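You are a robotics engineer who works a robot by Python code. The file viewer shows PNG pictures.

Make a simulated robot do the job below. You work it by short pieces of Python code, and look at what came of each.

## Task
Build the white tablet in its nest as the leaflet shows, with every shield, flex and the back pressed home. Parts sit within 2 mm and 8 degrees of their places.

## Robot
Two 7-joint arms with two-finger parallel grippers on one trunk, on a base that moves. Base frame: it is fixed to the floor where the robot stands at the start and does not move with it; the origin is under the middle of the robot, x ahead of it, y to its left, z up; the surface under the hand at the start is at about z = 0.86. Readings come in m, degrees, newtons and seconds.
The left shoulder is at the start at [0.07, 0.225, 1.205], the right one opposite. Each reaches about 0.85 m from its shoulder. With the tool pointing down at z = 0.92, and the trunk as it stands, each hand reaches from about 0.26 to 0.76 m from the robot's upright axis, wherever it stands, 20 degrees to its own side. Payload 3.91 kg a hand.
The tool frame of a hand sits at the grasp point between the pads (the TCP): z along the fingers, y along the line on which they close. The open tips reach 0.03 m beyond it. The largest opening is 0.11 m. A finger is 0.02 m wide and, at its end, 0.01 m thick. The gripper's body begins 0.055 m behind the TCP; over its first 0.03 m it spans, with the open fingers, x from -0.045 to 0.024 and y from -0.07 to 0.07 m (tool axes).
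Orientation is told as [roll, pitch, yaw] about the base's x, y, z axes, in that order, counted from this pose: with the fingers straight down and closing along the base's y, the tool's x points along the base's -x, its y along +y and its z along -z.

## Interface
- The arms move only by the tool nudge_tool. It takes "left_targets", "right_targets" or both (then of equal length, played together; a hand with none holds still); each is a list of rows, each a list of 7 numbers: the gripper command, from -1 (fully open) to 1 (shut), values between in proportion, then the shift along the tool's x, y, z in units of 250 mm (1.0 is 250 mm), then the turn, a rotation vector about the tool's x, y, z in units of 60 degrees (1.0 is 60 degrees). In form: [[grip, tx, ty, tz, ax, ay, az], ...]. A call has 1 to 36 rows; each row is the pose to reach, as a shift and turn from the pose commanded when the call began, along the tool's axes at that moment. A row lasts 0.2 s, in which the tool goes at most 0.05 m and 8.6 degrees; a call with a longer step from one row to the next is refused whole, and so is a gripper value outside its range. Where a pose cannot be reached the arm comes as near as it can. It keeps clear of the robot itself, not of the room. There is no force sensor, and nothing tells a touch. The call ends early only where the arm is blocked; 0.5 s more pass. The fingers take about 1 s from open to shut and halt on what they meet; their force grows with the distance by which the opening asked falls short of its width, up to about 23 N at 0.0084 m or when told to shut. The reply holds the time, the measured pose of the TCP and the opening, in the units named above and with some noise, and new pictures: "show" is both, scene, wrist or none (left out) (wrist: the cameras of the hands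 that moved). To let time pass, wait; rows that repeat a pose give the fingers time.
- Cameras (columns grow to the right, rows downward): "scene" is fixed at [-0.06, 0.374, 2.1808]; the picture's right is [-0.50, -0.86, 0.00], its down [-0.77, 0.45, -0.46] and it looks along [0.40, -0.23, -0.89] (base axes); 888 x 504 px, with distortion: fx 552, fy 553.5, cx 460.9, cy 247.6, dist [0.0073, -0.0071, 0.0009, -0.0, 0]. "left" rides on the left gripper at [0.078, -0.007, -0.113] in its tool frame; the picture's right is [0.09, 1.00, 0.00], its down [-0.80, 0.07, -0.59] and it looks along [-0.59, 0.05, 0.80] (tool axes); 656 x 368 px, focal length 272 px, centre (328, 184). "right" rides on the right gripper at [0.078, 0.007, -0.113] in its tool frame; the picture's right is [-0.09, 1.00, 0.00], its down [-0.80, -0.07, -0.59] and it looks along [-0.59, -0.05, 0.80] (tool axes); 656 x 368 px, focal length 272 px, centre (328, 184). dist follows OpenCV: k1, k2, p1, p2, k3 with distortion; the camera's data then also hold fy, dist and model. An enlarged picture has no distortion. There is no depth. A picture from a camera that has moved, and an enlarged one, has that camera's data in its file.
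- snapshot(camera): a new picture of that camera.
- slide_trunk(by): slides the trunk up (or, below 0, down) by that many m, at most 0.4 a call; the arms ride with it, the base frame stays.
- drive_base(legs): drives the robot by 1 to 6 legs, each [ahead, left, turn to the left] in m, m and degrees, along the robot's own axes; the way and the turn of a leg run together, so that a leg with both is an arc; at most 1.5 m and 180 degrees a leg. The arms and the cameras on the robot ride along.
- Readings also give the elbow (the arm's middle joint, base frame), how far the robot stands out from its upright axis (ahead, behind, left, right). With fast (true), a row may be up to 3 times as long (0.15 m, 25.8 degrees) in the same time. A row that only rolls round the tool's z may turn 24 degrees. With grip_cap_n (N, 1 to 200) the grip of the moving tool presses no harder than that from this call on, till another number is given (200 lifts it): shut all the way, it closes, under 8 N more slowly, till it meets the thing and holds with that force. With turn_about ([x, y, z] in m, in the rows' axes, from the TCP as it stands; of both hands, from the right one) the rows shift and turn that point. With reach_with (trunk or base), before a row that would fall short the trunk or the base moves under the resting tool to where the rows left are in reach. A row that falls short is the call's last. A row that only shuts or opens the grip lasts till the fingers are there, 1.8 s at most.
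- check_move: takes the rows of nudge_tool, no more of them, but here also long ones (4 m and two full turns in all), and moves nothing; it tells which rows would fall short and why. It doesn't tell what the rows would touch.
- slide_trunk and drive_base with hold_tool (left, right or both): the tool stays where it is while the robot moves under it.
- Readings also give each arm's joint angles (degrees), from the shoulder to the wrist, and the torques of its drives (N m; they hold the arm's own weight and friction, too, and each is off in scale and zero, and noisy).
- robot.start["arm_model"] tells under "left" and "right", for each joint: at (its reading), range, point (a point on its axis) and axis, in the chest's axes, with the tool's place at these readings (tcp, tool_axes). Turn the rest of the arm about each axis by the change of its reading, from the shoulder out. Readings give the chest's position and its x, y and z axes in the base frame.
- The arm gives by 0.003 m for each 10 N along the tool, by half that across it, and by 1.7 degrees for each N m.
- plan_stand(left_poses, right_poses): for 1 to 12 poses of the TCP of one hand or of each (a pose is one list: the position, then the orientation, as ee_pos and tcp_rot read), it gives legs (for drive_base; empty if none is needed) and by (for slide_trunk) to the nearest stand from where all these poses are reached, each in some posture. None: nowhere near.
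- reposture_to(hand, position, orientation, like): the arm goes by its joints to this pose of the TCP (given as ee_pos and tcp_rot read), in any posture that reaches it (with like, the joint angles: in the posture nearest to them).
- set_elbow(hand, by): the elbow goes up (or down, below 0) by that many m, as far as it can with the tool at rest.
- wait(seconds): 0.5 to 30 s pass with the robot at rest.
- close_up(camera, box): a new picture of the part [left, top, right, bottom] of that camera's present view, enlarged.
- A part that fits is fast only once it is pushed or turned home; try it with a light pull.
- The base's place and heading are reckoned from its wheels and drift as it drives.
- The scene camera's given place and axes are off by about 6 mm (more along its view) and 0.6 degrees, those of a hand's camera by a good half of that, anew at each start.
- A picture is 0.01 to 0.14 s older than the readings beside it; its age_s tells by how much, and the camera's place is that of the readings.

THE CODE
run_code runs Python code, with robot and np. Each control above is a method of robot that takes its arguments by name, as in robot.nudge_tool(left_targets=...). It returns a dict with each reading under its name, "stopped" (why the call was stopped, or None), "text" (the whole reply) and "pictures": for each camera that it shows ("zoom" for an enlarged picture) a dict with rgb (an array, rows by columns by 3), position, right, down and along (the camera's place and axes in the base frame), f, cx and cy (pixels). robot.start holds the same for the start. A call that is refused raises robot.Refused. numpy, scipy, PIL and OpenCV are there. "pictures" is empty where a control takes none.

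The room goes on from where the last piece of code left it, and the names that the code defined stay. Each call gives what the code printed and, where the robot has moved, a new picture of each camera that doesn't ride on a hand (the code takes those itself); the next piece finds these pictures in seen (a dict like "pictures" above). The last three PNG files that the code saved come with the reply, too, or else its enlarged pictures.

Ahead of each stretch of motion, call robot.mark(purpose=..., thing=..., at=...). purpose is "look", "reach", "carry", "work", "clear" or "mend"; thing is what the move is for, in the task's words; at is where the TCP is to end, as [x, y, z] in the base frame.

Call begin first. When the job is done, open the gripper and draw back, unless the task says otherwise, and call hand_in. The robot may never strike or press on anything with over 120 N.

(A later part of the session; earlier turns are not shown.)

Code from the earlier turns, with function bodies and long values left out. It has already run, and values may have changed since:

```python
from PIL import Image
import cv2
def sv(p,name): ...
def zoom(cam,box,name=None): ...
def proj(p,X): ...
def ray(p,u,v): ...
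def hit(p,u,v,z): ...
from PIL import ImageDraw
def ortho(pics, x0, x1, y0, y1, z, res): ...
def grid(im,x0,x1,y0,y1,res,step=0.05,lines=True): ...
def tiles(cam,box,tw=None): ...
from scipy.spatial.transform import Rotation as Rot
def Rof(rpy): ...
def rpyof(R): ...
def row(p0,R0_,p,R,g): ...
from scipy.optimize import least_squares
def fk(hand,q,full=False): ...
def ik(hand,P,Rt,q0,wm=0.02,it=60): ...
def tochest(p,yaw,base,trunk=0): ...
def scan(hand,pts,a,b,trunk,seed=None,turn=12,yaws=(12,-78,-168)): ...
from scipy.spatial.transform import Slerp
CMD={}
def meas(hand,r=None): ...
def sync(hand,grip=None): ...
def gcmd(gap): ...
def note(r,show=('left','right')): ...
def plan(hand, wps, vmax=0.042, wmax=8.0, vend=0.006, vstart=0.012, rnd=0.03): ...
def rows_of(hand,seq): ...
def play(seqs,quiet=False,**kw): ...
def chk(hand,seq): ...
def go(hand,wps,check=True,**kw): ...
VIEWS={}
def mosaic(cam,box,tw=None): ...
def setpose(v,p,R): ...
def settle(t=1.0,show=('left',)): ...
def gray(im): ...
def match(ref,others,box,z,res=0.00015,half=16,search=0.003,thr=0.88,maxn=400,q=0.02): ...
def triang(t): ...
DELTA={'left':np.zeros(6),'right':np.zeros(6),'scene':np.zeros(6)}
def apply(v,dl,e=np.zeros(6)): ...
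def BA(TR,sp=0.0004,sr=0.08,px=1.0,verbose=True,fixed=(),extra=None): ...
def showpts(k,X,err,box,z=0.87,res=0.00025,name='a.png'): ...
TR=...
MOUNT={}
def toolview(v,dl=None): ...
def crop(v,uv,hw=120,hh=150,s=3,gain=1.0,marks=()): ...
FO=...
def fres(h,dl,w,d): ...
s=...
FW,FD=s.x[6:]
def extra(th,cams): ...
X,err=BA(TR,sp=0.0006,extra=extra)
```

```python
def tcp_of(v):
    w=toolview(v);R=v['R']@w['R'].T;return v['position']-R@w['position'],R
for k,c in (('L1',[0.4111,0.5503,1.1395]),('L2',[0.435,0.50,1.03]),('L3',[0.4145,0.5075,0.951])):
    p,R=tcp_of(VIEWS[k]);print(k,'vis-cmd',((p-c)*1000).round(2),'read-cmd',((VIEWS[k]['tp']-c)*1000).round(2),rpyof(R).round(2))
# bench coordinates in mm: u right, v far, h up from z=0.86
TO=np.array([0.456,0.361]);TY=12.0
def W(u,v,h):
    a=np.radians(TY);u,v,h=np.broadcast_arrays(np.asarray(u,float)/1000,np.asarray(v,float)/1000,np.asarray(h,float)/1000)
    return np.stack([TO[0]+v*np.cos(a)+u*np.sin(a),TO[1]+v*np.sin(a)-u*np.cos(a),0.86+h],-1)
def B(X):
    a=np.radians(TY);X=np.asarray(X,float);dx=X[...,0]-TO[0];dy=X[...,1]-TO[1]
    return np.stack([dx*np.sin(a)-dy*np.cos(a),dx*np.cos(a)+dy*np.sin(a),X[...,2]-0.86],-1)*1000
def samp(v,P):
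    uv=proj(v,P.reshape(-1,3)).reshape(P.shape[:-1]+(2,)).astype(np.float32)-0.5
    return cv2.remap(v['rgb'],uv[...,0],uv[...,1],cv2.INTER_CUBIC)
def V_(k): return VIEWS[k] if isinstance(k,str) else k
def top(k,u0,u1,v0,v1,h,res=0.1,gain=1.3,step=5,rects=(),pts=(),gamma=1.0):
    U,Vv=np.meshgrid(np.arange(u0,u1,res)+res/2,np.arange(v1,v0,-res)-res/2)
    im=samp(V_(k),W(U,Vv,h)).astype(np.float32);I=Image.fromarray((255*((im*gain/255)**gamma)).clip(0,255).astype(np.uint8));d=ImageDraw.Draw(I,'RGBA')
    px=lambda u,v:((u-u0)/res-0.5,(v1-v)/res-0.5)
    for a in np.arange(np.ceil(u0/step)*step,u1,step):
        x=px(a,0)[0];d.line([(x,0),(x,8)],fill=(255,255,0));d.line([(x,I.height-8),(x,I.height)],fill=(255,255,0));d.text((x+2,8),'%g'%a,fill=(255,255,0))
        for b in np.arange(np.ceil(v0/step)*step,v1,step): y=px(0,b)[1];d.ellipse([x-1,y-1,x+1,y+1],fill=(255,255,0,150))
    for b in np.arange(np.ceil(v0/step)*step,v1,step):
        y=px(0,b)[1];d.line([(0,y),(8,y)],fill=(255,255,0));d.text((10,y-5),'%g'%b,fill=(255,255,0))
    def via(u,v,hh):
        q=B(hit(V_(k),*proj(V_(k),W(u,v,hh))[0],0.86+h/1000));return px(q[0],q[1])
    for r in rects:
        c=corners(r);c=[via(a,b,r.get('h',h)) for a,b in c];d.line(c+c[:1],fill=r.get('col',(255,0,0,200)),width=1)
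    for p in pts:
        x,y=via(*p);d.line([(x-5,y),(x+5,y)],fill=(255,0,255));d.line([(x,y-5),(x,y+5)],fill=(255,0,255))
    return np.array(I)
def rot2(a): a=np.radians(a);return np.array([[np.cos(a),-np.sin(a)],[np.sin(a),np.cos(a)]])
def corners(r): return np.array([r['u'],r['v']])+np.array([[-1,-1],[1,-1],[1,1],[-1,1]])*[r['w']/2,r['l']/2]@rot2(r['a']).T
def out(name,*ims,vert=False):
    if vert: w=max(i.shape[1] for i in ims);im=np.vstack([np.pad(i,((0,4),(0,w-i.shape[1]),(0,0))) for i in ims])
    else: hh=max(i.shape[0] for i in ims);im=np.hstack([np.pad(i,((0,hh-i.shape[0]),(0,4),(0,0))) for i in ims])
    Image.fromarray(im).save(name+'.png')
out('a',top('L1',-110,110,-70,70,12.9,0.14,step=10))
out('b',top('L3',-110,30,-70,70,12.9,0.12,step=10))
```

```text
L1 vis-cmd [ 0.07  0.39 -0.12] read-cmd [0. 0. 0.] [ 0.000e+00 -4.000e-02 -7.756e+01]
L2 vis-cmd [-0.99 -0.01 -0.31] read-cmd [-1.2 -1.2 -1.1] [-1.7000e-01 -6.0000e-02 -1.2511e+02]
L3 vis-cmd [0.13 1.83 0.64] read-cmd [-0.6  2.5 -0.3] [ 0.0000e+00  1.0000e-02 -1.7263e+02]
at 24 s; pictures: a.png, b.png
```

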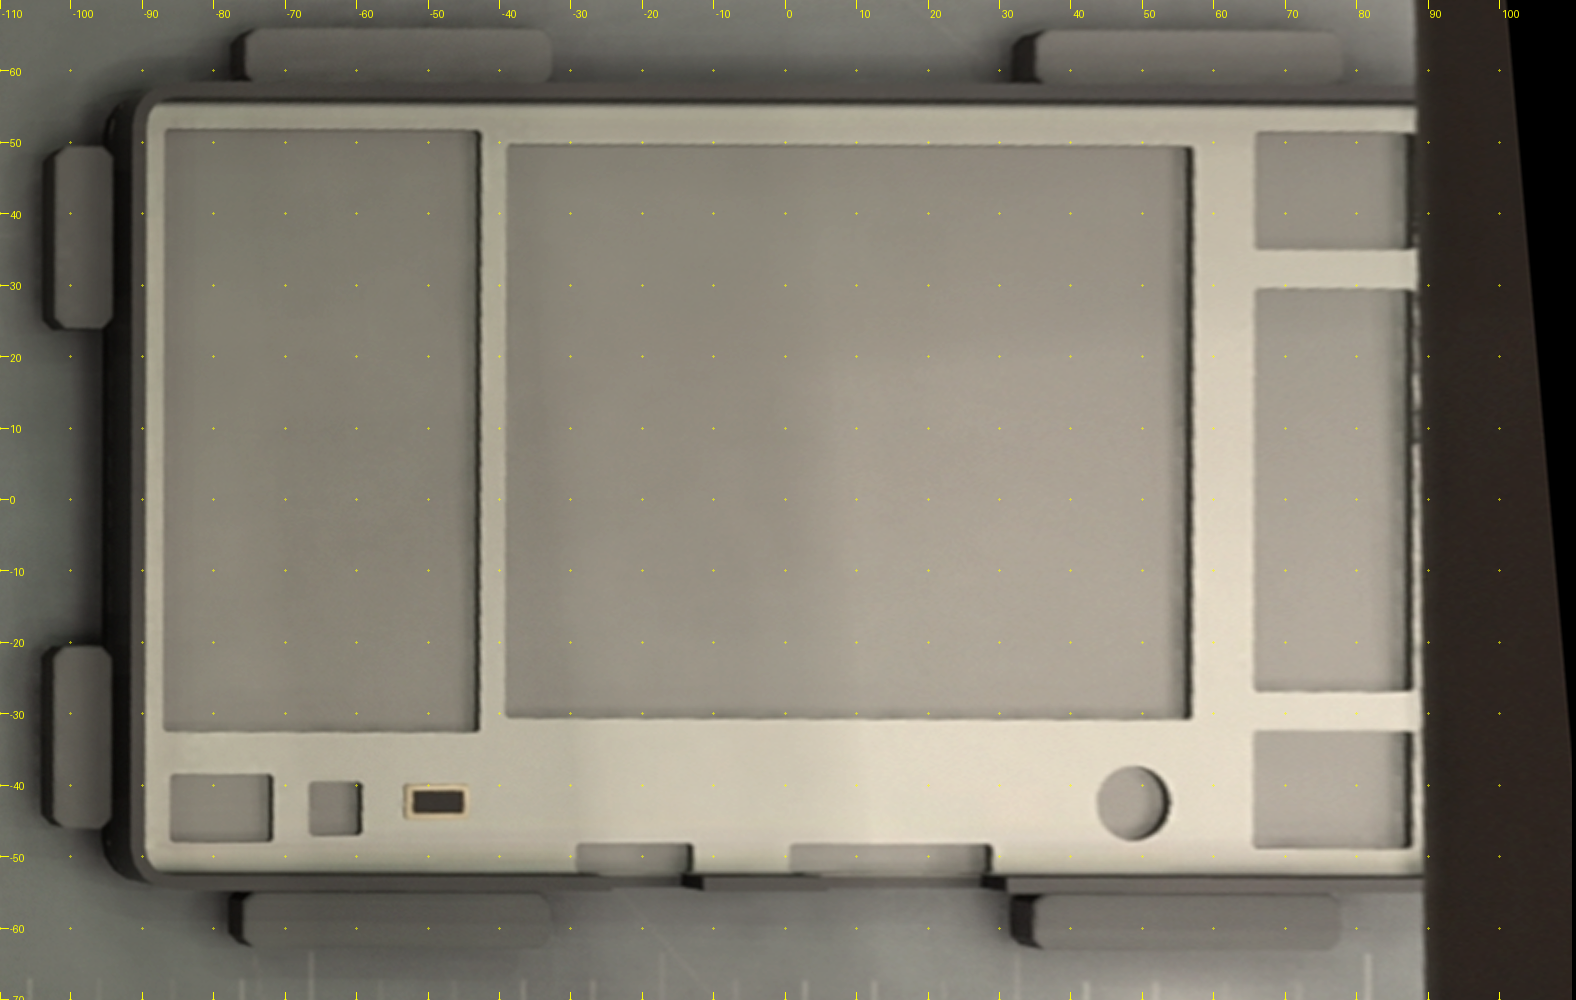

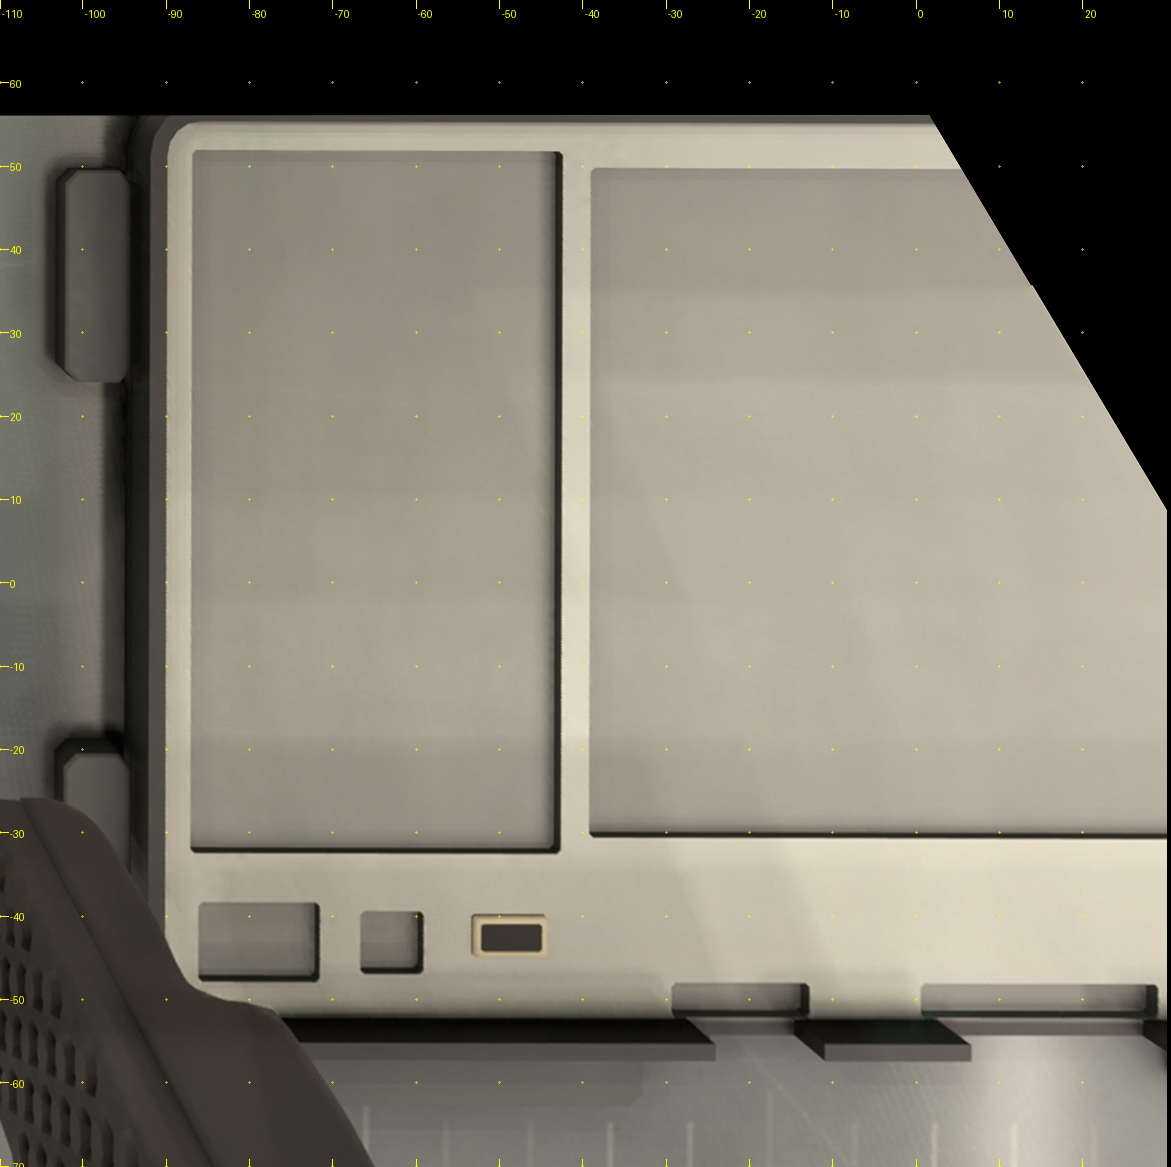

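```python
def edgefit(ks,r,srch=0.8,frac=0.75,sides=(0,1,2,3),pol=0,fixsize=False,chan=None,fith=False,verbose=False,n=24):
    # fit rectangle r (u,v,w,l,a,h) to edges. sides: 0 near(-v),1 right,2 far,3 left. pol=+1 inside brighter, -1 inside darker, 0 colour step
    r=dict(r);ks=[ks] if not isinstance(ks,(list,tuple)) else ks
    N=np.array([[0,-1],[1,0],[0,1],[-1,0]],float)
    for it,sr in enumerate((srch,min(srch,0.45),min(srch,0.3))):
        obs=[]
        for ki,k in enumerate(ks):
            v=V_(k);sd=sides[ki] if isinstance(sides[0],(list,tuple)) else sides
            for s in sd:
                nn=rot2(r['a'])@N[s];tt=np.array([-nn[1],nn[0]]);hd=(r['w'] if s%2 else r['l'])/2;hl=(r['l'] if s%2 else r['w'])/2*frac
                ts=np.linspace(-hl,hl,n);ds=np.arange(-sr-0.2,sr+0.2,0.02);sub=np.linspace(-0.5,0.5,5)*(ts[1]-ts[0])
                Pn=np.array([r['u'],r['v']])+nn*(hd+ds[None,:,None])+tt*(ts[:,None]+sub).reshape(-1,1,1)
                im=samp(v,W(Pn[...,0],Pn[...,1],r['h'])).astype(np.float32).reshape(n,5,-1,3).mean(1)
                from scipy.ndimage import gaussian_filter1d
                if chan is not None: im=chan(im)[...,None]
                g=gaussian_filter1d(im,3,axis=1,order=1)
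                g=np.linalg.norm(g,axis=2) if pol==0 else -pol*g.mean(2)
                for t,gi in zip(ts,g):
                    j=10+gi[10:-10].argmax()
                    if gi[j]<0.12 or j in (10,len(gi)-11): continue
                    a,b=max(0,j-5),j+6;wg=np.maximum(gi[a:b]-0.5*gi[j],0);d=(ds[a:b]*wg).sum()/wg.sum()
                    q=np.array([r['u'],r['v']])+nn*(hd+d)+tt*t;c=B(v['position']);obs.append([s,q[0],q[1],(q[0]-c[0])/(r['h']-c[2]),(q[1]-c[1])/(r['h']-c[2])])
        obs=np.array(obs);S=obs[:,0].astype(int);h0=r['h'];x0=np.array([r[k] for k in 'uvwlah'])
        def f(x):
            q=obs[:,1:3]+obs[:,3:5]*(x[5]-h0)-x[:2];return np.r_[(q*(N@rot2(x[4]).T)[S]).sum(1)-np.where(S%2,x[2],x[3])/2,(x-x0)*np.r_[0.002,0.002,[100 if fixsize else 0.004]*2,0.002,0.002 if fith else 100]]
        s_=least_squares(f,x0,loss='cauchy',f_scale=0.06)
        for k,x in zip('uvwlah',s_.x): r[k]=round(float(x),2)
    e=np.abs(s_.fun[:len(obs)]);r['q']='%.2f/%s'%(np.median(e),[int(((S==s)&(e<0.12)).sum()) for s in range(4)])
    return r
def RC(u,v,w,l,h,a=0.): return dict(u=u,v=v,w=w,l=l,a=a,h=h)
PK={}
for nm,r in dict(board=RC(-64.8,9.8,44.4,84.3,12.9),batt=RC(9.1,9.5,96,80,12.9),green=RC(-78.8,-43,14.4,9.4,12.9),fcam=RC(-62.9,-43.1,7.5,7.5,12.9)).items():
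    for ks in (['L1'],['L3'],['L1','L3']):
        q=edgefit(ks,r,pol=-1,fith=len(ks)>1);print(nm,ks,q)
    PK[nm]=q
print(B([0.4135,0.5065,0.876]))
teal=lambda im:im[...,2]-im[...,0]
for ks in (['L1'],['L2'],['L3'],['L1','L2','L3']):
    bd=edgefit(ks,RC(-152,-11,43.5,83.5,16.2,-4.5),srch=2.5,chan=teal,pol=1);print(ks,bd)
out('a',top('L3',-185,-120,-60,40,16.2,0.09,rects=[bd]),top('L2',-185,-120,-60,40,16.2,0.09,rects=[bd]))
```

```text
board ['L1'] {'u': -64.92, 'v': 9.71, 'w': 44.38, 'l': 84.53, 'a': -0.14, 'h': 12.9, 'q': '0.01/[24, 24, 24, 24]'}
board ['L3'] {'u': -64.82, 'v': 9.77, 'w': 44.46, 'l': 84.35, 'a': -0.17, 'h': 12.9, 'q': '0.00/[24, 24, 24, 24]'}
board ['L1', 'L3'] {'u': -64.76, 'v': 9.72, 'w': 44.44, 'l': 84.51, 'a': -0.15, 'h': 12.67, 'q': '0.04/[48, 48, 48, 48]'}
batt ['L1'] {'u': 8.89, 'v': 9.5, 'w': 96.23, 'l': 80.55, 'a': -0.14, 'h': 12.9, 'q': '0.02/[24, 24, 24, 24]'}
batt ['L3'] {'u': 8.8, 'v': 9.54, 'w': 96.04, 'l': 80.34, 'a': -0.17, 'h': 12.9, 'q': '0.00/[24, 0, 11, 24]'}
batt ['L1', 'L3'] {'u': 9.07, 'v': 9.52, 'w': 96.29, 'l': 80.57, 'a': -0.14, 'h': 12.66, 'q': '0.02/[48, 24, 35, 48]'}
green ['L1'] {'u': -79.0, 'v': -43.19, 'w': 14.49, 'l': 9.68, 'a': 0.06, 'h': 12.9, 'q': '0.02/[23, 24, 24, 24]'}
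green ['L3'] {'u': -78.92, 'v': -43.05, 'w': 14.56, 'l': 9.51, 'a': -0.15, 'h': 12.9, 'q': '0.00/[24, 24, 24, 24]'}
green ['L1', 'L3'] {'u': -78.82, 'v': -43.2, 'w': 14.57, 'l': 9.58, 'a': -0.18, 'h': 12.62, 'q': '0.03/[48, 42, 48, 48]'}
fcam ['L1'] {'u': -63.07, 'v': -43.23, 'w': 7.49, 'l': 7.71, 'a': 0.55, 'h': 12.9, 'q': '0.02/[24, 22, 24, 24]'}
fcam ['L3'] {'u': -62.97, 'v': -43.11, 'w': 7.58, 'l': 7.55, 'a': -0.21, 'h': 12.9, 'q': '0.01/[24, 24, 24, 24]'}
fcam ['L1', 'L3'] {'u': -62.86, 'v': -43.25, 'w': 7.57, 'l': 7.63, 'a': -0.03, 'h': 12.65, 'q': '0.03/[48, 38, 48, 48]'}
[-151.15672277  -11.32012202   16.        ]
['L1'] {'u': -151.53, 'v': -10.9, 'w': 43.56, 'l': 83.85, 'a': -4.18, 'h': 16.2, 'q': '0.03/[23, 9, 24, 0]'}
['L2'] {'u': -152.2, 'v': -10.71, 'w': 43.77, 'l': 83.8, 'a': -4.23, 'h': 16.2, 'q': '0.02/[24, 3, 24, 0]'}
['L3'] {'u': -151.48, 'v': -10.7, 'w': 42.28, 'l': 83.8, 'a': -4.22, 'h': 16.2, 'q': '0.02/[24, 6, 24, 2]'}
['L1', 'L2', 'L3'] {'u': -151.56, 'v': -10.74, 'w': 43.62, 'l': 83.79, 'a': -4.18, 'h': 16.2, 'q': '0.04/[50, 26, 62, 2]'}
at 24 s; pictures: a.png
```

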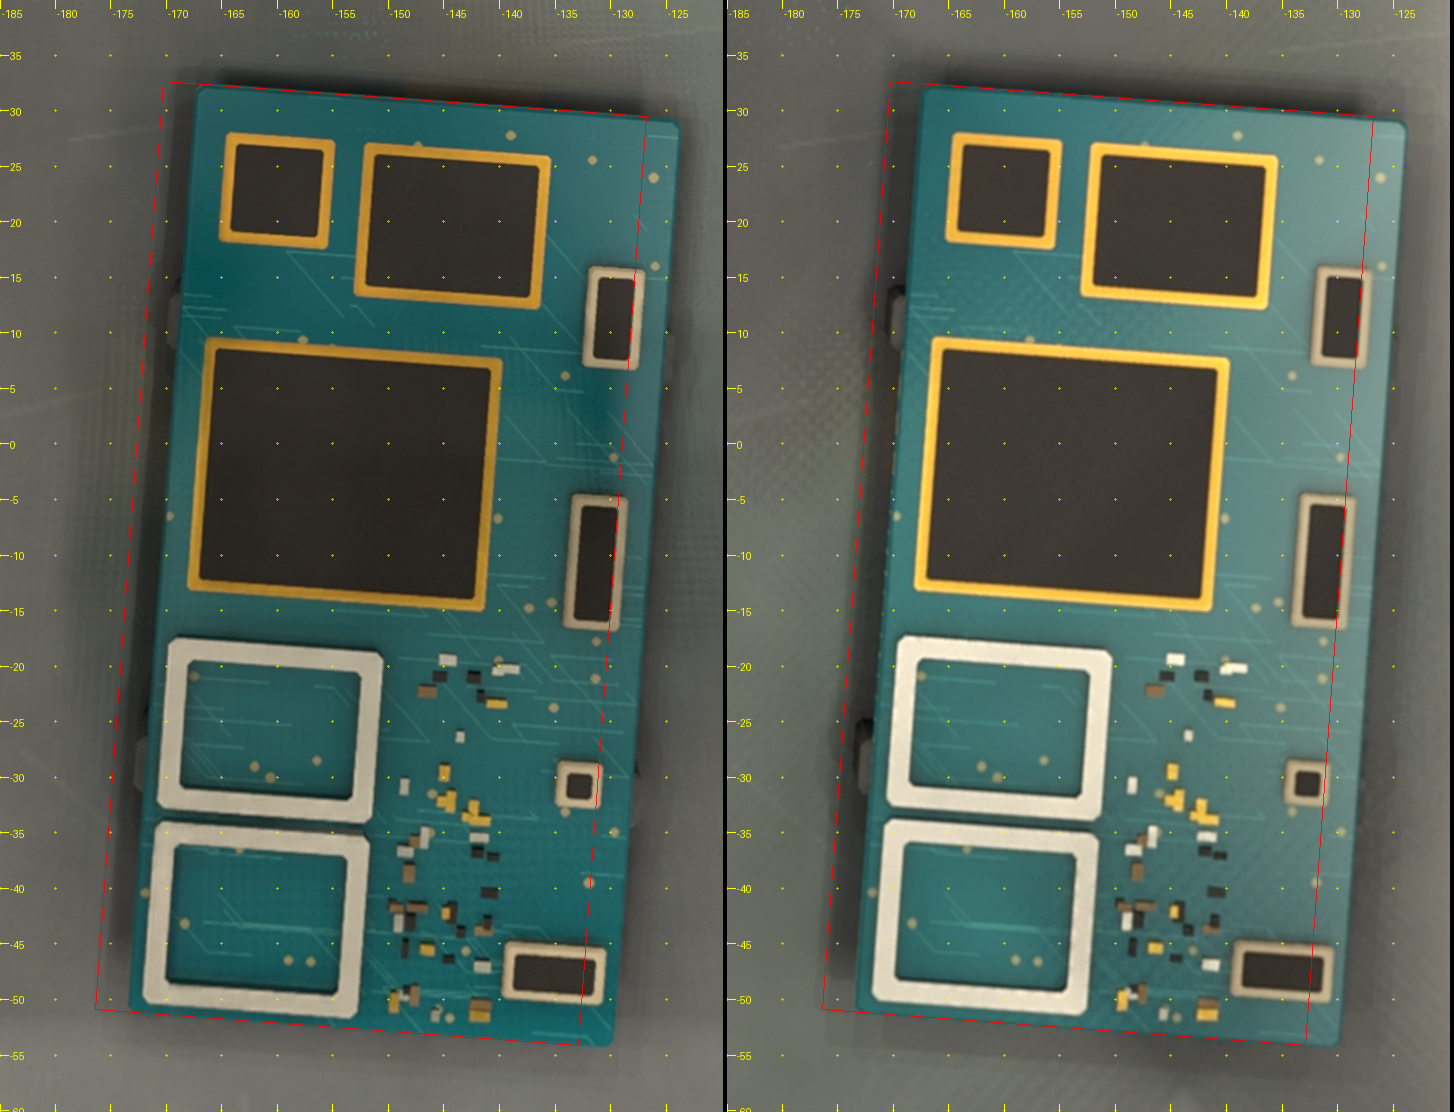

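```python
MAP=[]
def addmap(TR,X,err,emax=0.8,minbase=0.12):
    n=0
    for t,x,e in zip(TR,X,err):
        if e>emax or not (0.866<x[2]<0.886): continue
        ds=np.array([(x-VIEWS[k]['position'])/np.linalg.norm(x-VIEWS[k]['position']) for k in t])
        if np.linalg.norm(ds[:,None]-ds[None],axis=2).max()<minbase: continue
        MAP.append(dict(b=B(x),refs=list(t)));n+=1
    return n
def forget(u0,u1,v0,v1):
    MAP[:]=[m for m in MAP if not(u0<m['b'][0]<u1 and v0<m['b'][1]<v1)]
def patch(v,b,hw,res):
    g=np.arange(-hw,hw+1)*res;U,Vv=np.meshgrid(b[0]+g,b[1]-g);return samp(v,W(U,Vv,b[2]))
def peak(r):
    _,mx,_,(a,b)=cv2.minMaxLoc(r)
    if min(a,b)==0 or a==r.shape[1]-1 or b==r.shape[0]-1: return None
    hx=r[b,a-1]-2*mx+r[b,a+1];hy=r[b-1,a]-2*mx+r[b+1,a];hxy=(r[b+1,a+1]+r[b-1,a-1]-r[b+1,a-1]-r[b-1,a+1])/4
    Hh=np.array([[hx,hxy],[hxy,hy]]);ev=np.linalg.eigvalsh(-Hh)
    if ev[0]<0.1*ev[1] or ev[0]<=0: return None
    d=-np.linalg.solve(Hh,[(r[b,a+1]-r[b,a-1])/2,(r[b+1,a]-r[b-1,a])/2])
    return None if np.abs(d).max()>1 else (mx,a+d[0],b+d[1])
def inview(v,X,m=20):
    uv=proj(v,X)[0];return m<uv[0]<v['rgb'].shape[1]-m and m<uv[1]<v['rgb'].shape[0]-m
EDGES=[]  # (rect, sides, polarity)
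def edgeobs(v,sr):
    from scipy.ndimage import gaussian_filter1d
    N=np.array([[0,-1],[1,0],[0,1],[-1,0]],float);o=[]
    for r,sides,pol in EDGES:
        for s in sides:
            nn=rot2(r['a'])@N[s];tt=np.array([-nn[1],nn[0]]);hd=(r['w'] if s%2 else r['l'])/2;hl=(r['l'] if s%2 else r['w'])/2-1.5
            n=int(np.clip(hl/3,2,10));ts=np.linspace(-hl,hl,n);ds=np.arange(-sr-0.2,sr+0.2,0.025);c=np.array([r['u'],r['v']])+nn*hd
            for t in ts:
                q0=c+tt*t
                if not inview(v,W(*q0,r['h']),30): continue
                Pn=q0+nn*ds[None,:,None]+tt*np.linspace(-0.5,0.5,5).reshape(-1,1,1)
                g=-pol*gaussian_filter1d(samp(v,W(Pn[...,0],Pn[...,1],r['h'])).astype(np.float32).mean((0,2)),2.5,order=1)
                j=8+g[8:-8].argmax()
                if g[j]<0.5 or j in (8,len(g)-9): continue
                wg=np.maximum(g[j-5:j+6]-0.5*g[j],0);d=(ds[j-5:j+6]*wg).sum()/wg.sum()
                o.append(np.r_[proj(v,W(*(q0+nn*d),r['h']))[0],q0,nn,r['h']])
    return np.array(o).reshape(-1,7)
def localize(k,sr=2.5,thr=0.85,verbose=True):
    v=VIEWS[k];dl=DELTA[v['cam']];e=v.get('e',np.zeros(6)).copy();setpose(v,*apply(v,dl,e));sig=np.r_[[0.001]*3,[np.radians(0.08)]*3]
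    for it,s in enumerate((sr,0.6)):
        res=0.12;hw=15;S=int(s/res);ob=[]
        for m in MAP:
            Xw=W(*m['b'])
            if not inview(v,Xw): continue
            d=(Xw-v['position']);d/=np.linalg.norm(d)
            rf=max([r for r in m['refs'] if r!=k],key=lambda r:(Xw-VIEWS[r]['position'])@d/np.linalg.norm(Xw-VIEWS[r]['position'])-0.1*np.linalg.norm(Xw-VIEWS[r]['position']),default=None)
            if rf is None: continue
            pk=peak(cv2.matchTemplate(gray(patch(v,m['b'],hw+S,res)),gray(patch(VIEWS[rf],m['b'],hw,res)),cv2.TM_CCOEFF_NORMED))
            if pk is None or pk[0]<thr: continue
            ob.append(np.r_[Xw,proj(v,W(m['b'][0]+(pk[1]-S)*res,m['b'][1]-(pk[2]-S)*res,m['b'][2]))[0]])
        ob=np.array(ob).reshape(-1,5);eo=edgeobs(v,s if it==0 else 0.35) if (it>0 or len(ob)<12) else np.zeros((0,7))
        def f(e):
            w=dict(v);setpose(w,*apply(v,dl,e));r1=(proj(w,ob[:,:3])-ob[:,3:]).ravel() if len(ob) else np.zeros(0)
            if len(eo):
                d=np.c_[(eo[:,0]-w['cx'])/w['f'],(eo[:,1]-w['cy'])/w['f'],np.ones(len(eo))]@w['R'].T;P=w['position']+d*((0.86+eo[:,6]/1000-w['position'][2])/d[:,2])[:,None]
                r2=((B(P)[:,:2]-eo[:,2:4])*eo[:,4:6]).sum(1)*10
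            else: r2=np.zeros(0)
            return np.r_[r1,r2]
        for c in (20,8,3,1.2,0.7):
            for _ in range(3):
                r=f(e);wt=1/(1+(r/c)**2)/max(c,1.5)**2;J=np.stack([(f(e+np.eye(6)[i]*1e-6)-r)/1e-6 for i in range(6)],1)
                Hh=J.T@(J*wt[:,None])+np.diag(1/sig**2);e=e-np.linalg.solve(Hh,J.T@(wt*r)+e/sig**2)
        v['e']=e;setpose(v,*apply(v,dl,e))
    r=np.abs(f(e));n1=2*len(ob);p,R=tcp_of(v);v['tcp']=(p,R)
    # uncertainty at the fingertips
    C=np.linalg.inv(Hh);sd=np.sqrt(np.diag(C))[:3]*1000
    if verbose:
        print(k,'pts %d/%d edges %d/%d med %.2f'%((r[:n1]<1.5).sum()//2,len(ob),(r[n1:]<1.5).sum(),len(eo),np.median(r) if len(r) else -1),'e',(e*np.r_[[1000]*3,[57.3]*3]).round(2),'sd',sd.round(2))
        print('   tip',tipB(p,R).round(2),'yaw %.2f'%(rpyof(R)[2]-TY),'tilt',rpyof(R)[:2].round(2),'| vis-cmd',(B(p)-B(v['cp'])).round(2) if 'cp' in v else '','read-cmd',(B(v['tp'])-B(v['cp'])).round(2) if 'cp' in v else '','gap %.1f'%(v['gap']*1000))
    return p,R
def tipB(p,R): return B(p+R[:,2]*0.03)
def shot(k,hand,box=(150,0,540,215),loc=True,**kw):
    v=mosaic(hand,list(box));v['cp']=CMD[hand]['p'].copy();v['cR']=CMD[hand]['R'].copy();VIEWS[k]=v;setpose(v,*apply(v,DELTA[hand]));v['tcp']=tcp_of(v)
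    if loc: localize(k,**kw)
    return v
print(addmap(TR,X,err))
bd=edgefit(['L1','L2','L3'],RC(-148.6,-11,43.5,83.5,16.2,-4.2),srch=1,chan=teal,pol=1);print(bd,edgefit('L3',bd,chan=teal,pol=1))
def rel(r,f):
    q=rot2(-f['a'])@(np.array([r['u']-f['u'],r['v']-f['v']]));return dict(r,u=round(q[0],2),v=round(q[1],2),a=round(r['a']-f['a'],2))
def absr(r,f):
    q=rot2(f['a'])@np.array([r['u'],r['v']])+[f['u'],f['v']];return dict(r,u=round(q[0],2),v=round(q[1],2),a=round(r['a']+f['a'],2))
BF={}
for nm,r,pol in [('rcam',RC(-160,22.9,9.9,9.9,16.2,-4.2),1),('sshield',RC(-144.3,19.7,16.8,13.8,16.2,-4.2),1),('bshield',RC(-153.9,-2.8,26.8,22.8,16.2,-4.2),1),
  ('slot1',RC(-160.8,-25.8,15.5,11.6,17.5,-4.2),-1),('slot2',RC(-162,-42.7,15.5,11.6,17.5,-4.2),-1),('cRed',RC(-129.8,11.3,5,9,17.1,-4.2),1),('cOr',RC(-131.4,-10.5,5,12,17.1,-4.2),1),('cCoax',RC(-132.8,-30.6,4,4,17.1,-4.2),1),('cYel',RC(-135.1,-47.4,9,5,17.2,-4.2),1)]:
    q=edgefit(['L2','L3','L1'],r,pol=pol,chan=lambda im:im[...,0],fith=True);BF[nm]=rel(q,bd);print(nm,BF[nm])
```

```text
271
{'u': -148.61, 'v': -10.96, 'w': 43.96, 'l': 83.81, 'a': -4.23, 'h': 16.2, 'q': '0.04/[49, 69, 59, 51]'} {'u': -148.58, 'v': -10.92, 'w': 43.89, 'l': 83.8, 'a': -4.25, 'h': 16.2, 'q': '0.02/[24, 24, 24, 24]'}
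rcam {'u': np.float64(-13.94), 'v': np.float64(32.85), 'w': 9.92, 'l': 9.92, 'a': 0.04, 'h': 16.18, 'q': '0.01/[72, 72, 72, 72]'}
sshield {'u': np.float64(2.04), 'v': np.float64(30.85), 'w': 16.91, 'l': 13.92, 'a': 0.0, 'h': 16.18, 'q': '0.01/[72, 72, 69, 72]'}
bshield {'u': np.float64(-5.96), 'v': np.float64(7.88), 'w': 26.88, 'l': 22.91, 'a': 0.02, 'h': 16.22, 'q': '0.02/[72, 71, 72, 72]'}
slot1 {'u': np.float64(-10.94), 'v': np.float64(-15.07), 'w': 15.55, 'l': 11.55, 'a': 0.03, 'h': 17.34, 'q': '0.01/[72, 72, 72, 72]'}
slot2 {'u': np.float64(-10.94), 'v': np.float64(-32.45), 'w': 15.54, 'l': 11.73, 'a': 0.03, 'h': 17.34, 'q': '0.02/[72, 72, 21, 72]'}
cRed {'u': np.float64(17.03), 'v': np.float64(23.84), 'w': 5.01, 'l': 8.98, 'a': 0.07, 'h': 16.92, 'q': '0.03/[72, 72, 72, 72]'}
cOr {'u': np.float64(17.03), 'v': np.float64(1.87), 'w': 4.98, 'l': 11.93, 'a': 0.07, 'h': 16.99, 'q': '0.02/[70, 71, 66, 67]'}
cCoax {'u': np.float64(17.06), 'v': np.float64(-18.11), 'w': 3.97, 'l': 3.97, 'a': -0.32, 'h': 16.87, 'q': '0.05/[59, 70, 56, 56]'}
cYel {'u': np.float64(16.01), 'v': np.float64(-35.03), 'w': 9.02, 'l': 5.04, 'a': 0.06, 'h': 17.05, 'q': '0.04/[58, 68, 48, 49]'}
at 24 s; pictures: none, as the robot has not moved
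```

```python
c=np.mean([VIEWS[k]['position'] for k in ('L1','L2','L3')],0)
for k in ('L1','L2','L3'):
    v=VIEWS[k];v['e'][:3]+=0.002*(v['position']-c);setpose(v,*apply(v,DELTA['left'],v['e']));v['tcp']=tcp_of(v)
X=c+(X-c)*1.002;MAP.clear();addmap(TR,X,err)
def fl(r): return {k:(round(float(x),2) if k in 'uvwlah' and not isinstance(x,str) else x) for k,x in r.items()}
bd=edgefit('L3',dict(bd,h=15.65),chan=teal,pol=1);print(bd)
for nm,r in list(BF.items()):
    q=absr(r,bd);q['h']-=0.55
    q=edgefit(['L2','L3','L1'],q,pol=-1 if 'slot' in nm else 1,chan=lambda im:im[...,0],fith=True);BF[nm]=fl(rel(q,bd));print(nm,BF[nm])
for nm,r in dict(board=PK['board'],batt=PK['batt'],green=PK['green'],fcam=PK['fcam'],sock=RC(-48.8,-42.3,9,5,13.2)).items():
    q=edgefit(['L1','L2','L3'],dict(r,h=r['h']-0.5),pol=-1 if nm!='sock' else 0,fith=True);PK[nm]=q;print(nm,q)
print(tipB(*VIEWS['L3']['tcp']))
```

```text
{'u': -148.46, 'v': -11.01, 'w': 43.97, 'l': 83.97, 'a': -4.25, 'h': 15.65, 'q': '0.01/[24, 24, 24, 24]'}
rcam {'u': -14.0, 'v': 32.86, 'w': 9.94, 'l': 9.94, 'a': 0.07, 'h': 15.63, 'q': '0.01/[72, 72, 72, 72]'}
sshield {'u': 2.0, 'v': 30.86, 'w': 16.94, 'l': 13.95, 'a': 0.03, 'h': 15.63, 'q': '0.01/[72, 72, 69, 72]'}
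bshield {'u': -6.0, 'v': 7.86, 'w': 26.93, 'l': 22.95, 'a': 0.04, 'h': 15.68, 'q': '0.02/[72, 71, 72, 72]'}
slot1 {'u': -10.99, 'v': -15.15, 'w': 15.59, 'l': 11.57, 'a': 0.06, 'h': 16.79, 'q': '0.01/[72, 72, 72, 72]'}
slot2 {'u': -10.99, 'v': -32.15, 'w': 15.57, 'l': 12.56, 'a': 0.03, 'h': 16.82, 'q': '0.01/[72, 72, 72, 72]'}
cRed {'u': 17.03, 'v': 23.85, 'w': 5.02, 'l': 9.0, 'a': 0.12, 'h': 16.37, 'q': '0.03/[72, 72, 72, 72]'}
cOr {'u': 17.03, 'v': 1.84, 'w': 4.99, 'l': 11.95, 'a': 0.08, 'h': 16.45, 'q': '0.03/[70, 70, 66, 67]'}
cCoax {'u': 17.09, 'v': -18.21, 'w': 3.98, 'l': 3.97, 'a': -0.16, 'h': 16.27, 'q': '0.04/[57, 72, 63, 53]'}
cYel {'u': 16.03, 'v': -35.15, 'w': 9.04, 'l': 5.05, 'a': 0.12, 'h': 16.5, 'q': '0.04/[58, 69, 48, 48]'}
board {'u': -64.48, 'v': 9.68, 'w': 44.54, 'l': 84.63, 'a': -0.16, 'h': 12.15, 'q': '0.03/[66, 72, 72, 72]'}
batt {'u': 9.42, 'v': 9.49, 'w': 96.44, 'l': 80.63, 'a': -0.15, 'h': 12.2, 'q': '0.02/[64, 29, 52, 72]'}
green {'u': -78.6, 'v': -43.32, 'w': 14.56, 'l': 9.59, 'a': -0.14, 'h': 12.11, 'q': '0.02/[63, 72, 72, 72]'}
fcam {'u': -62.63, 'v': -43.35, 'w': 7.54, 'l': 7.6, 'a': -0.1, 'h': 12.16, 'q': '0.02/[64, 67, 72, 70]'}
sock {'u': -49.08, 'v': -41.89, 'w': 8.51, 'l': 4.37, 'a': -0.2, 'h': 12.57, 'q': '0.03/[40, 58, 69, 64]'}
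[-153.58462093   -9.56896836   61.46688321]
at 24 s; pictures: none, as the robot has not moved
```

```python
for r in BF.values(): r['u']=round(r['u']);r['v']=round(r['v']+0.14);r['a']=0
EDGES[:]=[(PK[k],(0,1,2,3) if k!='batt' else (0,2,3),-1) for k in ('board','batt','green','fcam')]
OFF={h:(np.zeros(3),np.eye(3)) for h in ('left','right')}
def setoff(hand,k):
    v=VIEWS[k];p,R=v['tcp'];OFF[hand]=(p-v['cp'],R@v['cR'].T)
VIEWS['L3']['cp']=CMD['left']['p'].copy();VIEWS['L3']['cR']=CMD['left']['R'].copy();setoff('left','L3')
def wp(hand,u,v,h,yaw,gap=None,R=None):
    R=Rof([0,0,yaw+TY]) if R is None else R;p=W(u,v,h)-R[:,2]*0.03
    return (p-OFF[hand][0],OFF[hand][1].T@R,None if gap is None else gcmd(gap/1000))
def gob(hand,pts,**kw): return go(hand,[wp(hand,*p) for p in pts],**kw)
def mark(purpose,thing,u,v,h): robot.mark(purpose=purpose,thing=thing,at=[round(float(x),4) for x in W(u,v,h+30)])
def grip(hand,gap,n=1,**kw):
    c=CMD[hand];g0=c['g'];g1=gcmd(gap/1000)
    return play({hand:[(c['p'],c['R'],g0+(g1-g0)*(i+1)/n) for i in range(n)]},**kw)
def boardpose(k,f,names=('rcam','sshield','bshield'),dh=0,srch=0.8):
    qs=[];
    for nm in names:
        r=absr(BF[nm],f);r['h']=f['h']+BF[nm]['h']-15.65;q=edgefit(k,r,pol=-1 if 'slot' in nm else 1,chan=lambda im:im[...,0],srch=srch);qs.append((BF[nm],q))
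    A=np.array([[a['u'],a['v']] for a,q in qs]);Q=np.array([[q['u'],q['v']] for a,q in qs]);a0=A-A.mean(0);q0=Q-Q.mean(0)
    ang=np.degrees(np.arctan2((a0[:,0]*q0[:,1]-a0[:,1]*q0[:,0]).sum(),(a0*q0).sum()));t=Q.mean(0)-rot2(ang)@A.mean(0)
    sc=((a0@rot2(ang).T)*q0).sum()/(a0**2).sum()
    return fl(dict(f,u=t[0],v=t[1],a=ang,scale=round(float(sc),4),res=round(float(np.abs(A@rot2(ang).T+t-Q).max()),2)))
bd=boardpose('L3',dict(bd,v=bd['v']-0.14),names=('rcam','sshield','bshield','slot1','slot2'));print(bd)
mark('reach','main board',bd['u'],bd['v'],14.0)
gob('left',[(bd['u'],bd['v'],14.6,180+bd['a'],52)])
settle(0.5)
v=shot('L4','left');out('a',cv2.resize(v['rgb'],None,fx=0.7,fy=0.7,interpolation=cv2.INTER_AREA))
```

```text
{'u': -148.46, 'v': -11.16, 'w': 43.97, 'l': 83.97, 'a': -4.25, 'h': 15.65, 'q': '0.01/[24, 24, 24, 24]', 'scale': 1.0003, 'res': 0.02}
t=24.8 left p=[0.4144, 0.5006, 0.9033] rot=[0.0, -0.3, -172.1] gap=0.0527 q=[96, 40, -125, 109, -59, -5, -28] err(mm)=[0.4, -1.6, -0.8] (deg)=[-0.04, 0.29, 0.02]
t=25.3 left p=[0.4144, 0.5003, 0.9034] rot=[0.0, -0.3, -172.1] gap=0.0527 q=[96, 40, -125, 109, -59, -5, -28] err(mm)=[0.4, -1.9, -0.7] (deg)=[-0.04, 0.29, 0.02]
L4 pts 203/213 edges 46/46 med 0.23 e [ 0.82  0.11  0.55  0.01  0.02 -0.13] sd [0.02 0.02 0.03]
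   tip [-146.05  -11.64   13.61] yaw -184.22 tilt [-0.02 -0.21] | vis-cmd [ 0.77  0.19 -0.52] read-cmd [ 1.9  -0.01 -0.73] gap 52.7
at 25 s; pictures: scene, a.png
```

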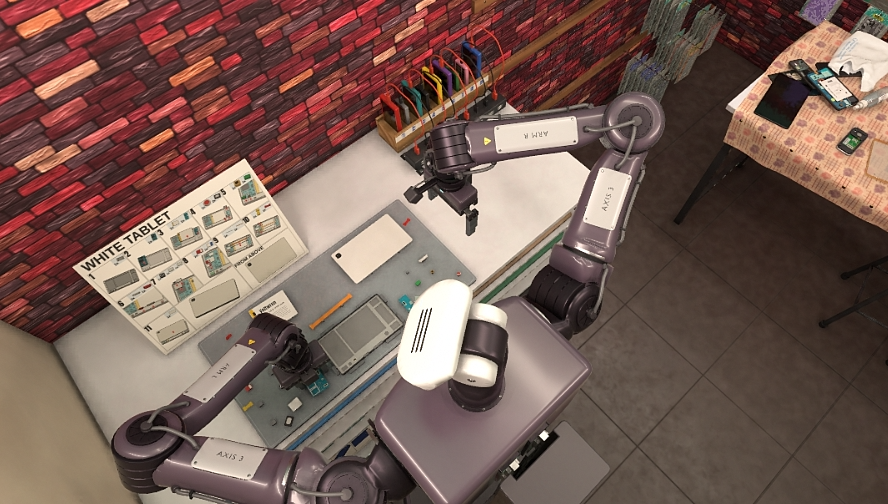

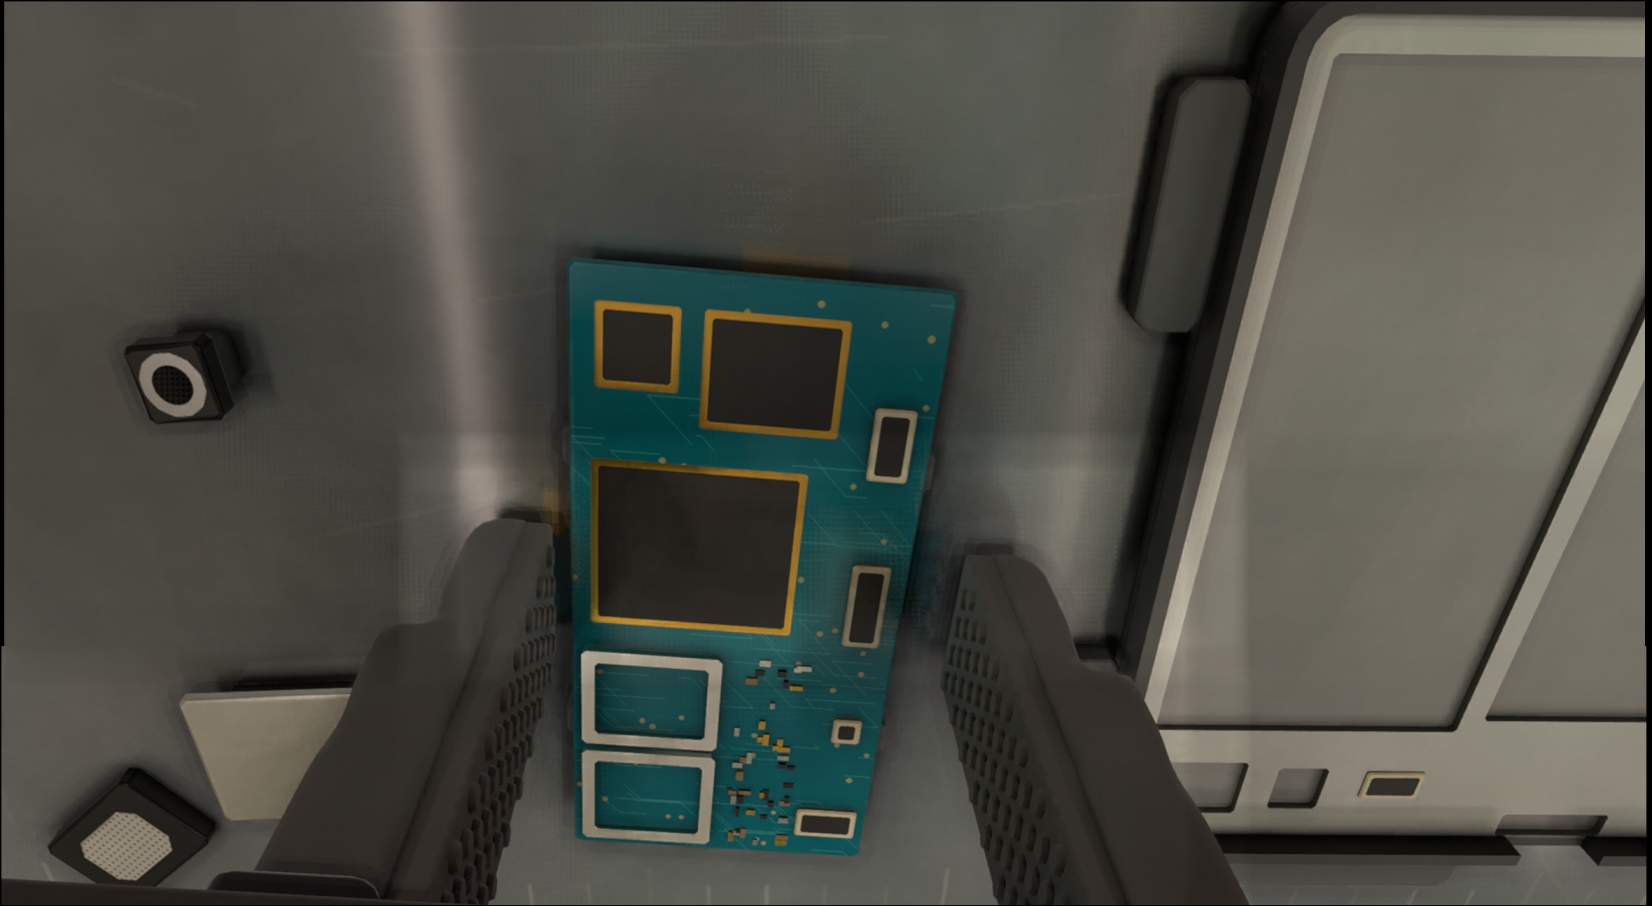

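```python
setoff('left','L4')
def fine(hand,u,v,h,yaw,gap=None,n=2,R=None,wait=0.5,**kw):
    p,R,g=wp(hand,u,v,h,yaw,gap,R);c=CMD[hand];g=c['g'] if g is None else g
    sl=Slerp([0,1],Rot.from_matrix([c['R'],R]))
    r=play({hand:[(c['p']+(p-c['p'])*s,sl([s]).as_matrix()[0],c['g']+(g-c['g'])*s) for s in np.linspace(0,1,n+1)[1:]]},**kw)
    if wait: r=settle(wait,(hand,))
    return r
fine('left',bd['u'],bd['v'],13.9,180+bd['a'],48)
v=shot('L5','left',(210,30,450,190))
```

```text
t=26.2 left p=[0.4146, 0.5042, 0.9049] rot=[0.3, 0.2, -172.1] gap=0.0480 q=[96, 41, -125, 109, -59, -5, -29] err(mm)=[0.7, -0.4, 0.5] (deg)=[-0.28, -0.04, 0.05]
t=26.7 left p=[0.4145, 0.5042, 0.9049] rot=[0.3, 0.2, -172.1] gap=0.0480 q=[96, 41, -125, 109, -59, -5, -29] err(mm)=[0.6, -0.4, 0.5] (deg)=[-0.28, -0.04, 0.05]
L5 pts 117/121 edges 9/9 med 0.17 e [0.49 0.12 0.34 0.01 0.01 0.02] sd [0.04 0.03 0.08]
   tip [-148.81  -10.78   14.52] yaw -184.24 tilt [0.24 0.1 ] | vis-cmd [0.29 0.52 0.1 ] read-cmd [0.53 0.53 0.48] gap 48.0
at 27 s; pictures: scene, 250_zoom.png, 251_zoom.png, 252_zoom.png
```

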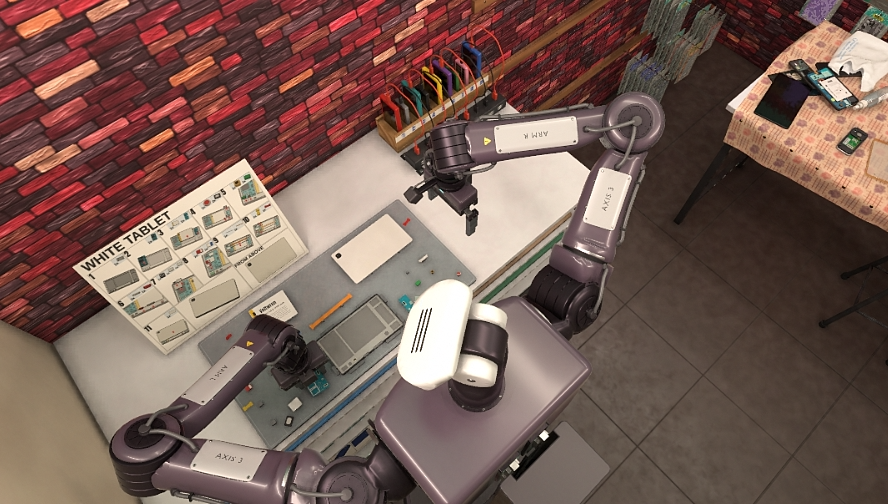

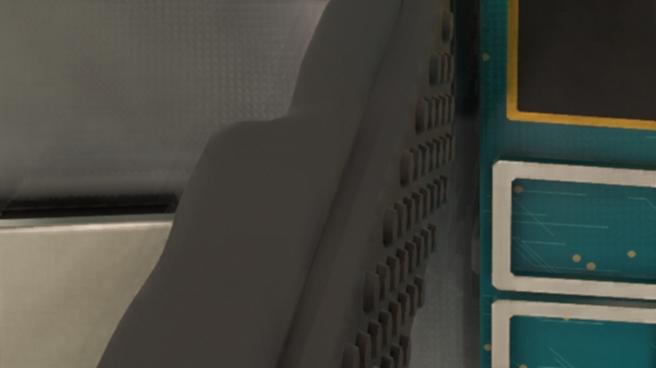

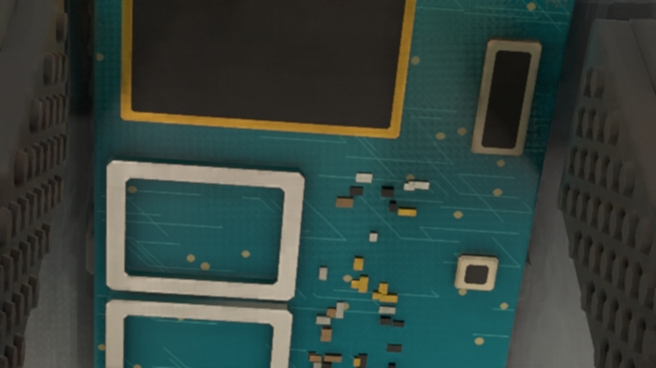

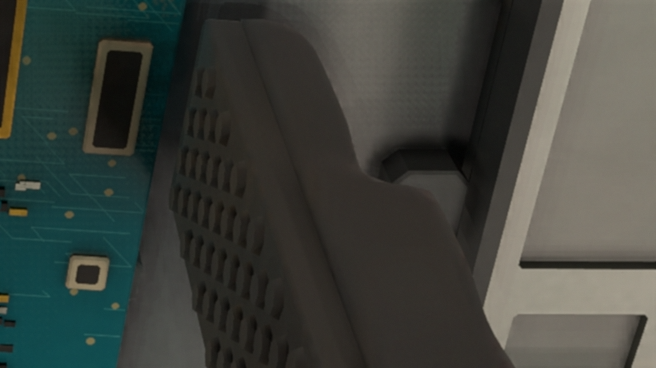

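```python
setoff('left','L5')
def small(k,s=0.6,gain=1.3): 
    return (cv2.resize(VIEWS[k]['rgb'],None,fx=s,fy=s,interpolation=cv2.INTER_AREA)*float(gain)).clip(0,255).astype(np.uint8)
fine('left',-148.81,-10.78,13.8,180+bd['a'],41.0,n=3,wait=0.8)
v=shot('L6','left',(210,30,450,190));out('a',small('L6'))
print(boardpose('L6',bd,names=('rcam','sshield','bshield','slot1','slot2')))
```

```text
t=27.4 left p=[0.4149, 0.5036, 0.9041] rot=[-0.2, 0.3, -172.0] gap=0.0436 q=[96, 40, -125, 109, -59, -6, -28] err(mm)=[1.0, -0.9, 0.4] (deg)=[0.01, -0.2, 0.16]
t=28.2 left p=[0.4149, 0.5036, 0.9041] rot=[-0.2, 0.3, -172.0] gap=0.0435 q=[96, 40, -125, 109, -59, -6, -28] err(mm)=[1.0, -0.9, 0.4] (deg)=[0.01, -0.2, 0.16]
L6 pts 107/113 edges 0/3 med 0.20 e [-0.09 -0.51  1.39 -0.02  0.02 -0.09] sd [0.04 0.04 0.09]
   tip [-148.43  -10.64   13.91] yaw -184.23 tilt [-0.36  0.37] | vis-cmd [0.84 0.46 0.21] read-cmd [1.08 0.74 0.4 ] gap 43.5
{'u': -148.47, 'v': -11.18, 'w': 43.97, 'l': 83.97, 'a': -4.23, 'h': 15.65, 'q': '0.01/[24, 24, 24, 24]', 'scale': 1.0006, 'res': 0.02}
at 28 s; pictures: scene, a.png
```

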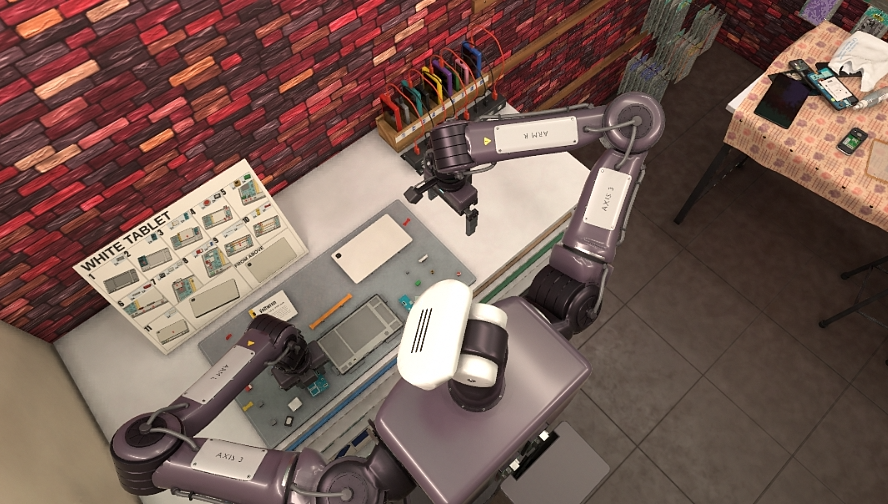

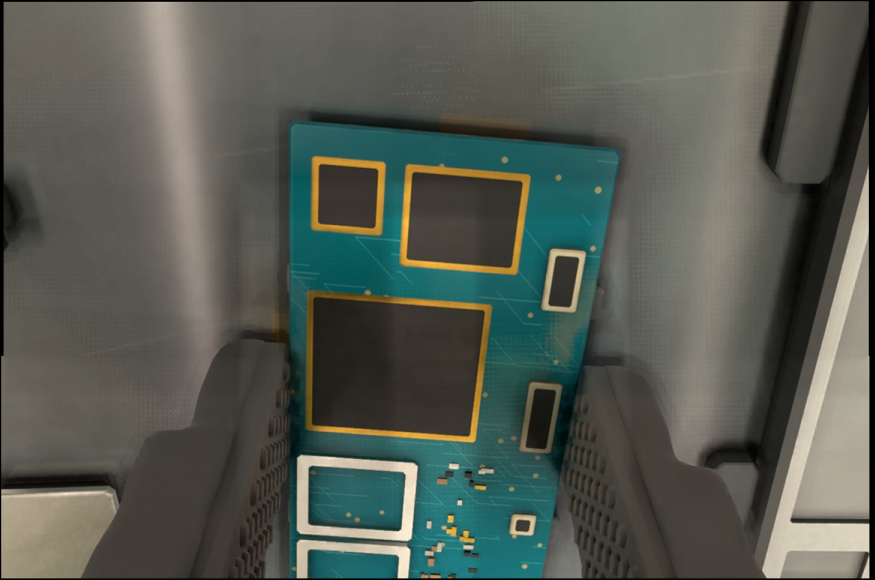

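```python
def T4(p,R): T=np.eye(4);T[:3,:3]=R;T[:3,3]=p;return T
def Tpart(r): return T4(W(r['u'],r['v'],r['h']),Rot.from_euler('z',TY+r['a'],degrees=True).as_matrix())
HELD={}
def hold(hand,k,r): HELD[hand]=np.linalg.inv(T4(*VIEWS[k]['tcp']))@Tpart(r);print('in tool',(HELD[hand][:3,3]*1000).round(2))
def heldpose(hand,k,r):
    T=T4(*VIEWS[k]['tcp'])@HELD[hand];b=B(T[:3,3]);e=Rot.from_matrix(T[:3,:3]).as_euler('xyz',degrees=True)
    return fl(dict(r,u=b[0],v=b[1],h=b[2],a=(e[2]-TY-r['a']+180)%360-180+r['a'],tilt=e[:2].round(2).tolist()))
def tipfor(hand,r,htip=None):
    # tool pose that puts the held part level at r; returns args for wp
    T=Tpart(r)@np.linalg.inv(HELD[hand]);b=tipB(T[:3,3],T[:3,:3]);return b[0],b[1],(b[2] if htip is None else htip),T[:3,:3]
bd=boardpose('L6',bd,names=('rcam','sshield','bshield','slot1','slot2'));hold('left','L6',bd)
out('a',top('L3',-35,35,-62,-42,16.6,0.05,gain=2),top('L1',-35,35,-62,-42,16.6,0.05,gain=2),top('L2',-35,35,-62,-42,16.6,0.05,gain=2),top('S1',-35,35,-72,-52,16.6,0.05,gain=2),vert=True)
```

```text
in tool [-5.300e-01 -1.000e-02  2.826e+01]
at 28 s; pictures: a.png
```

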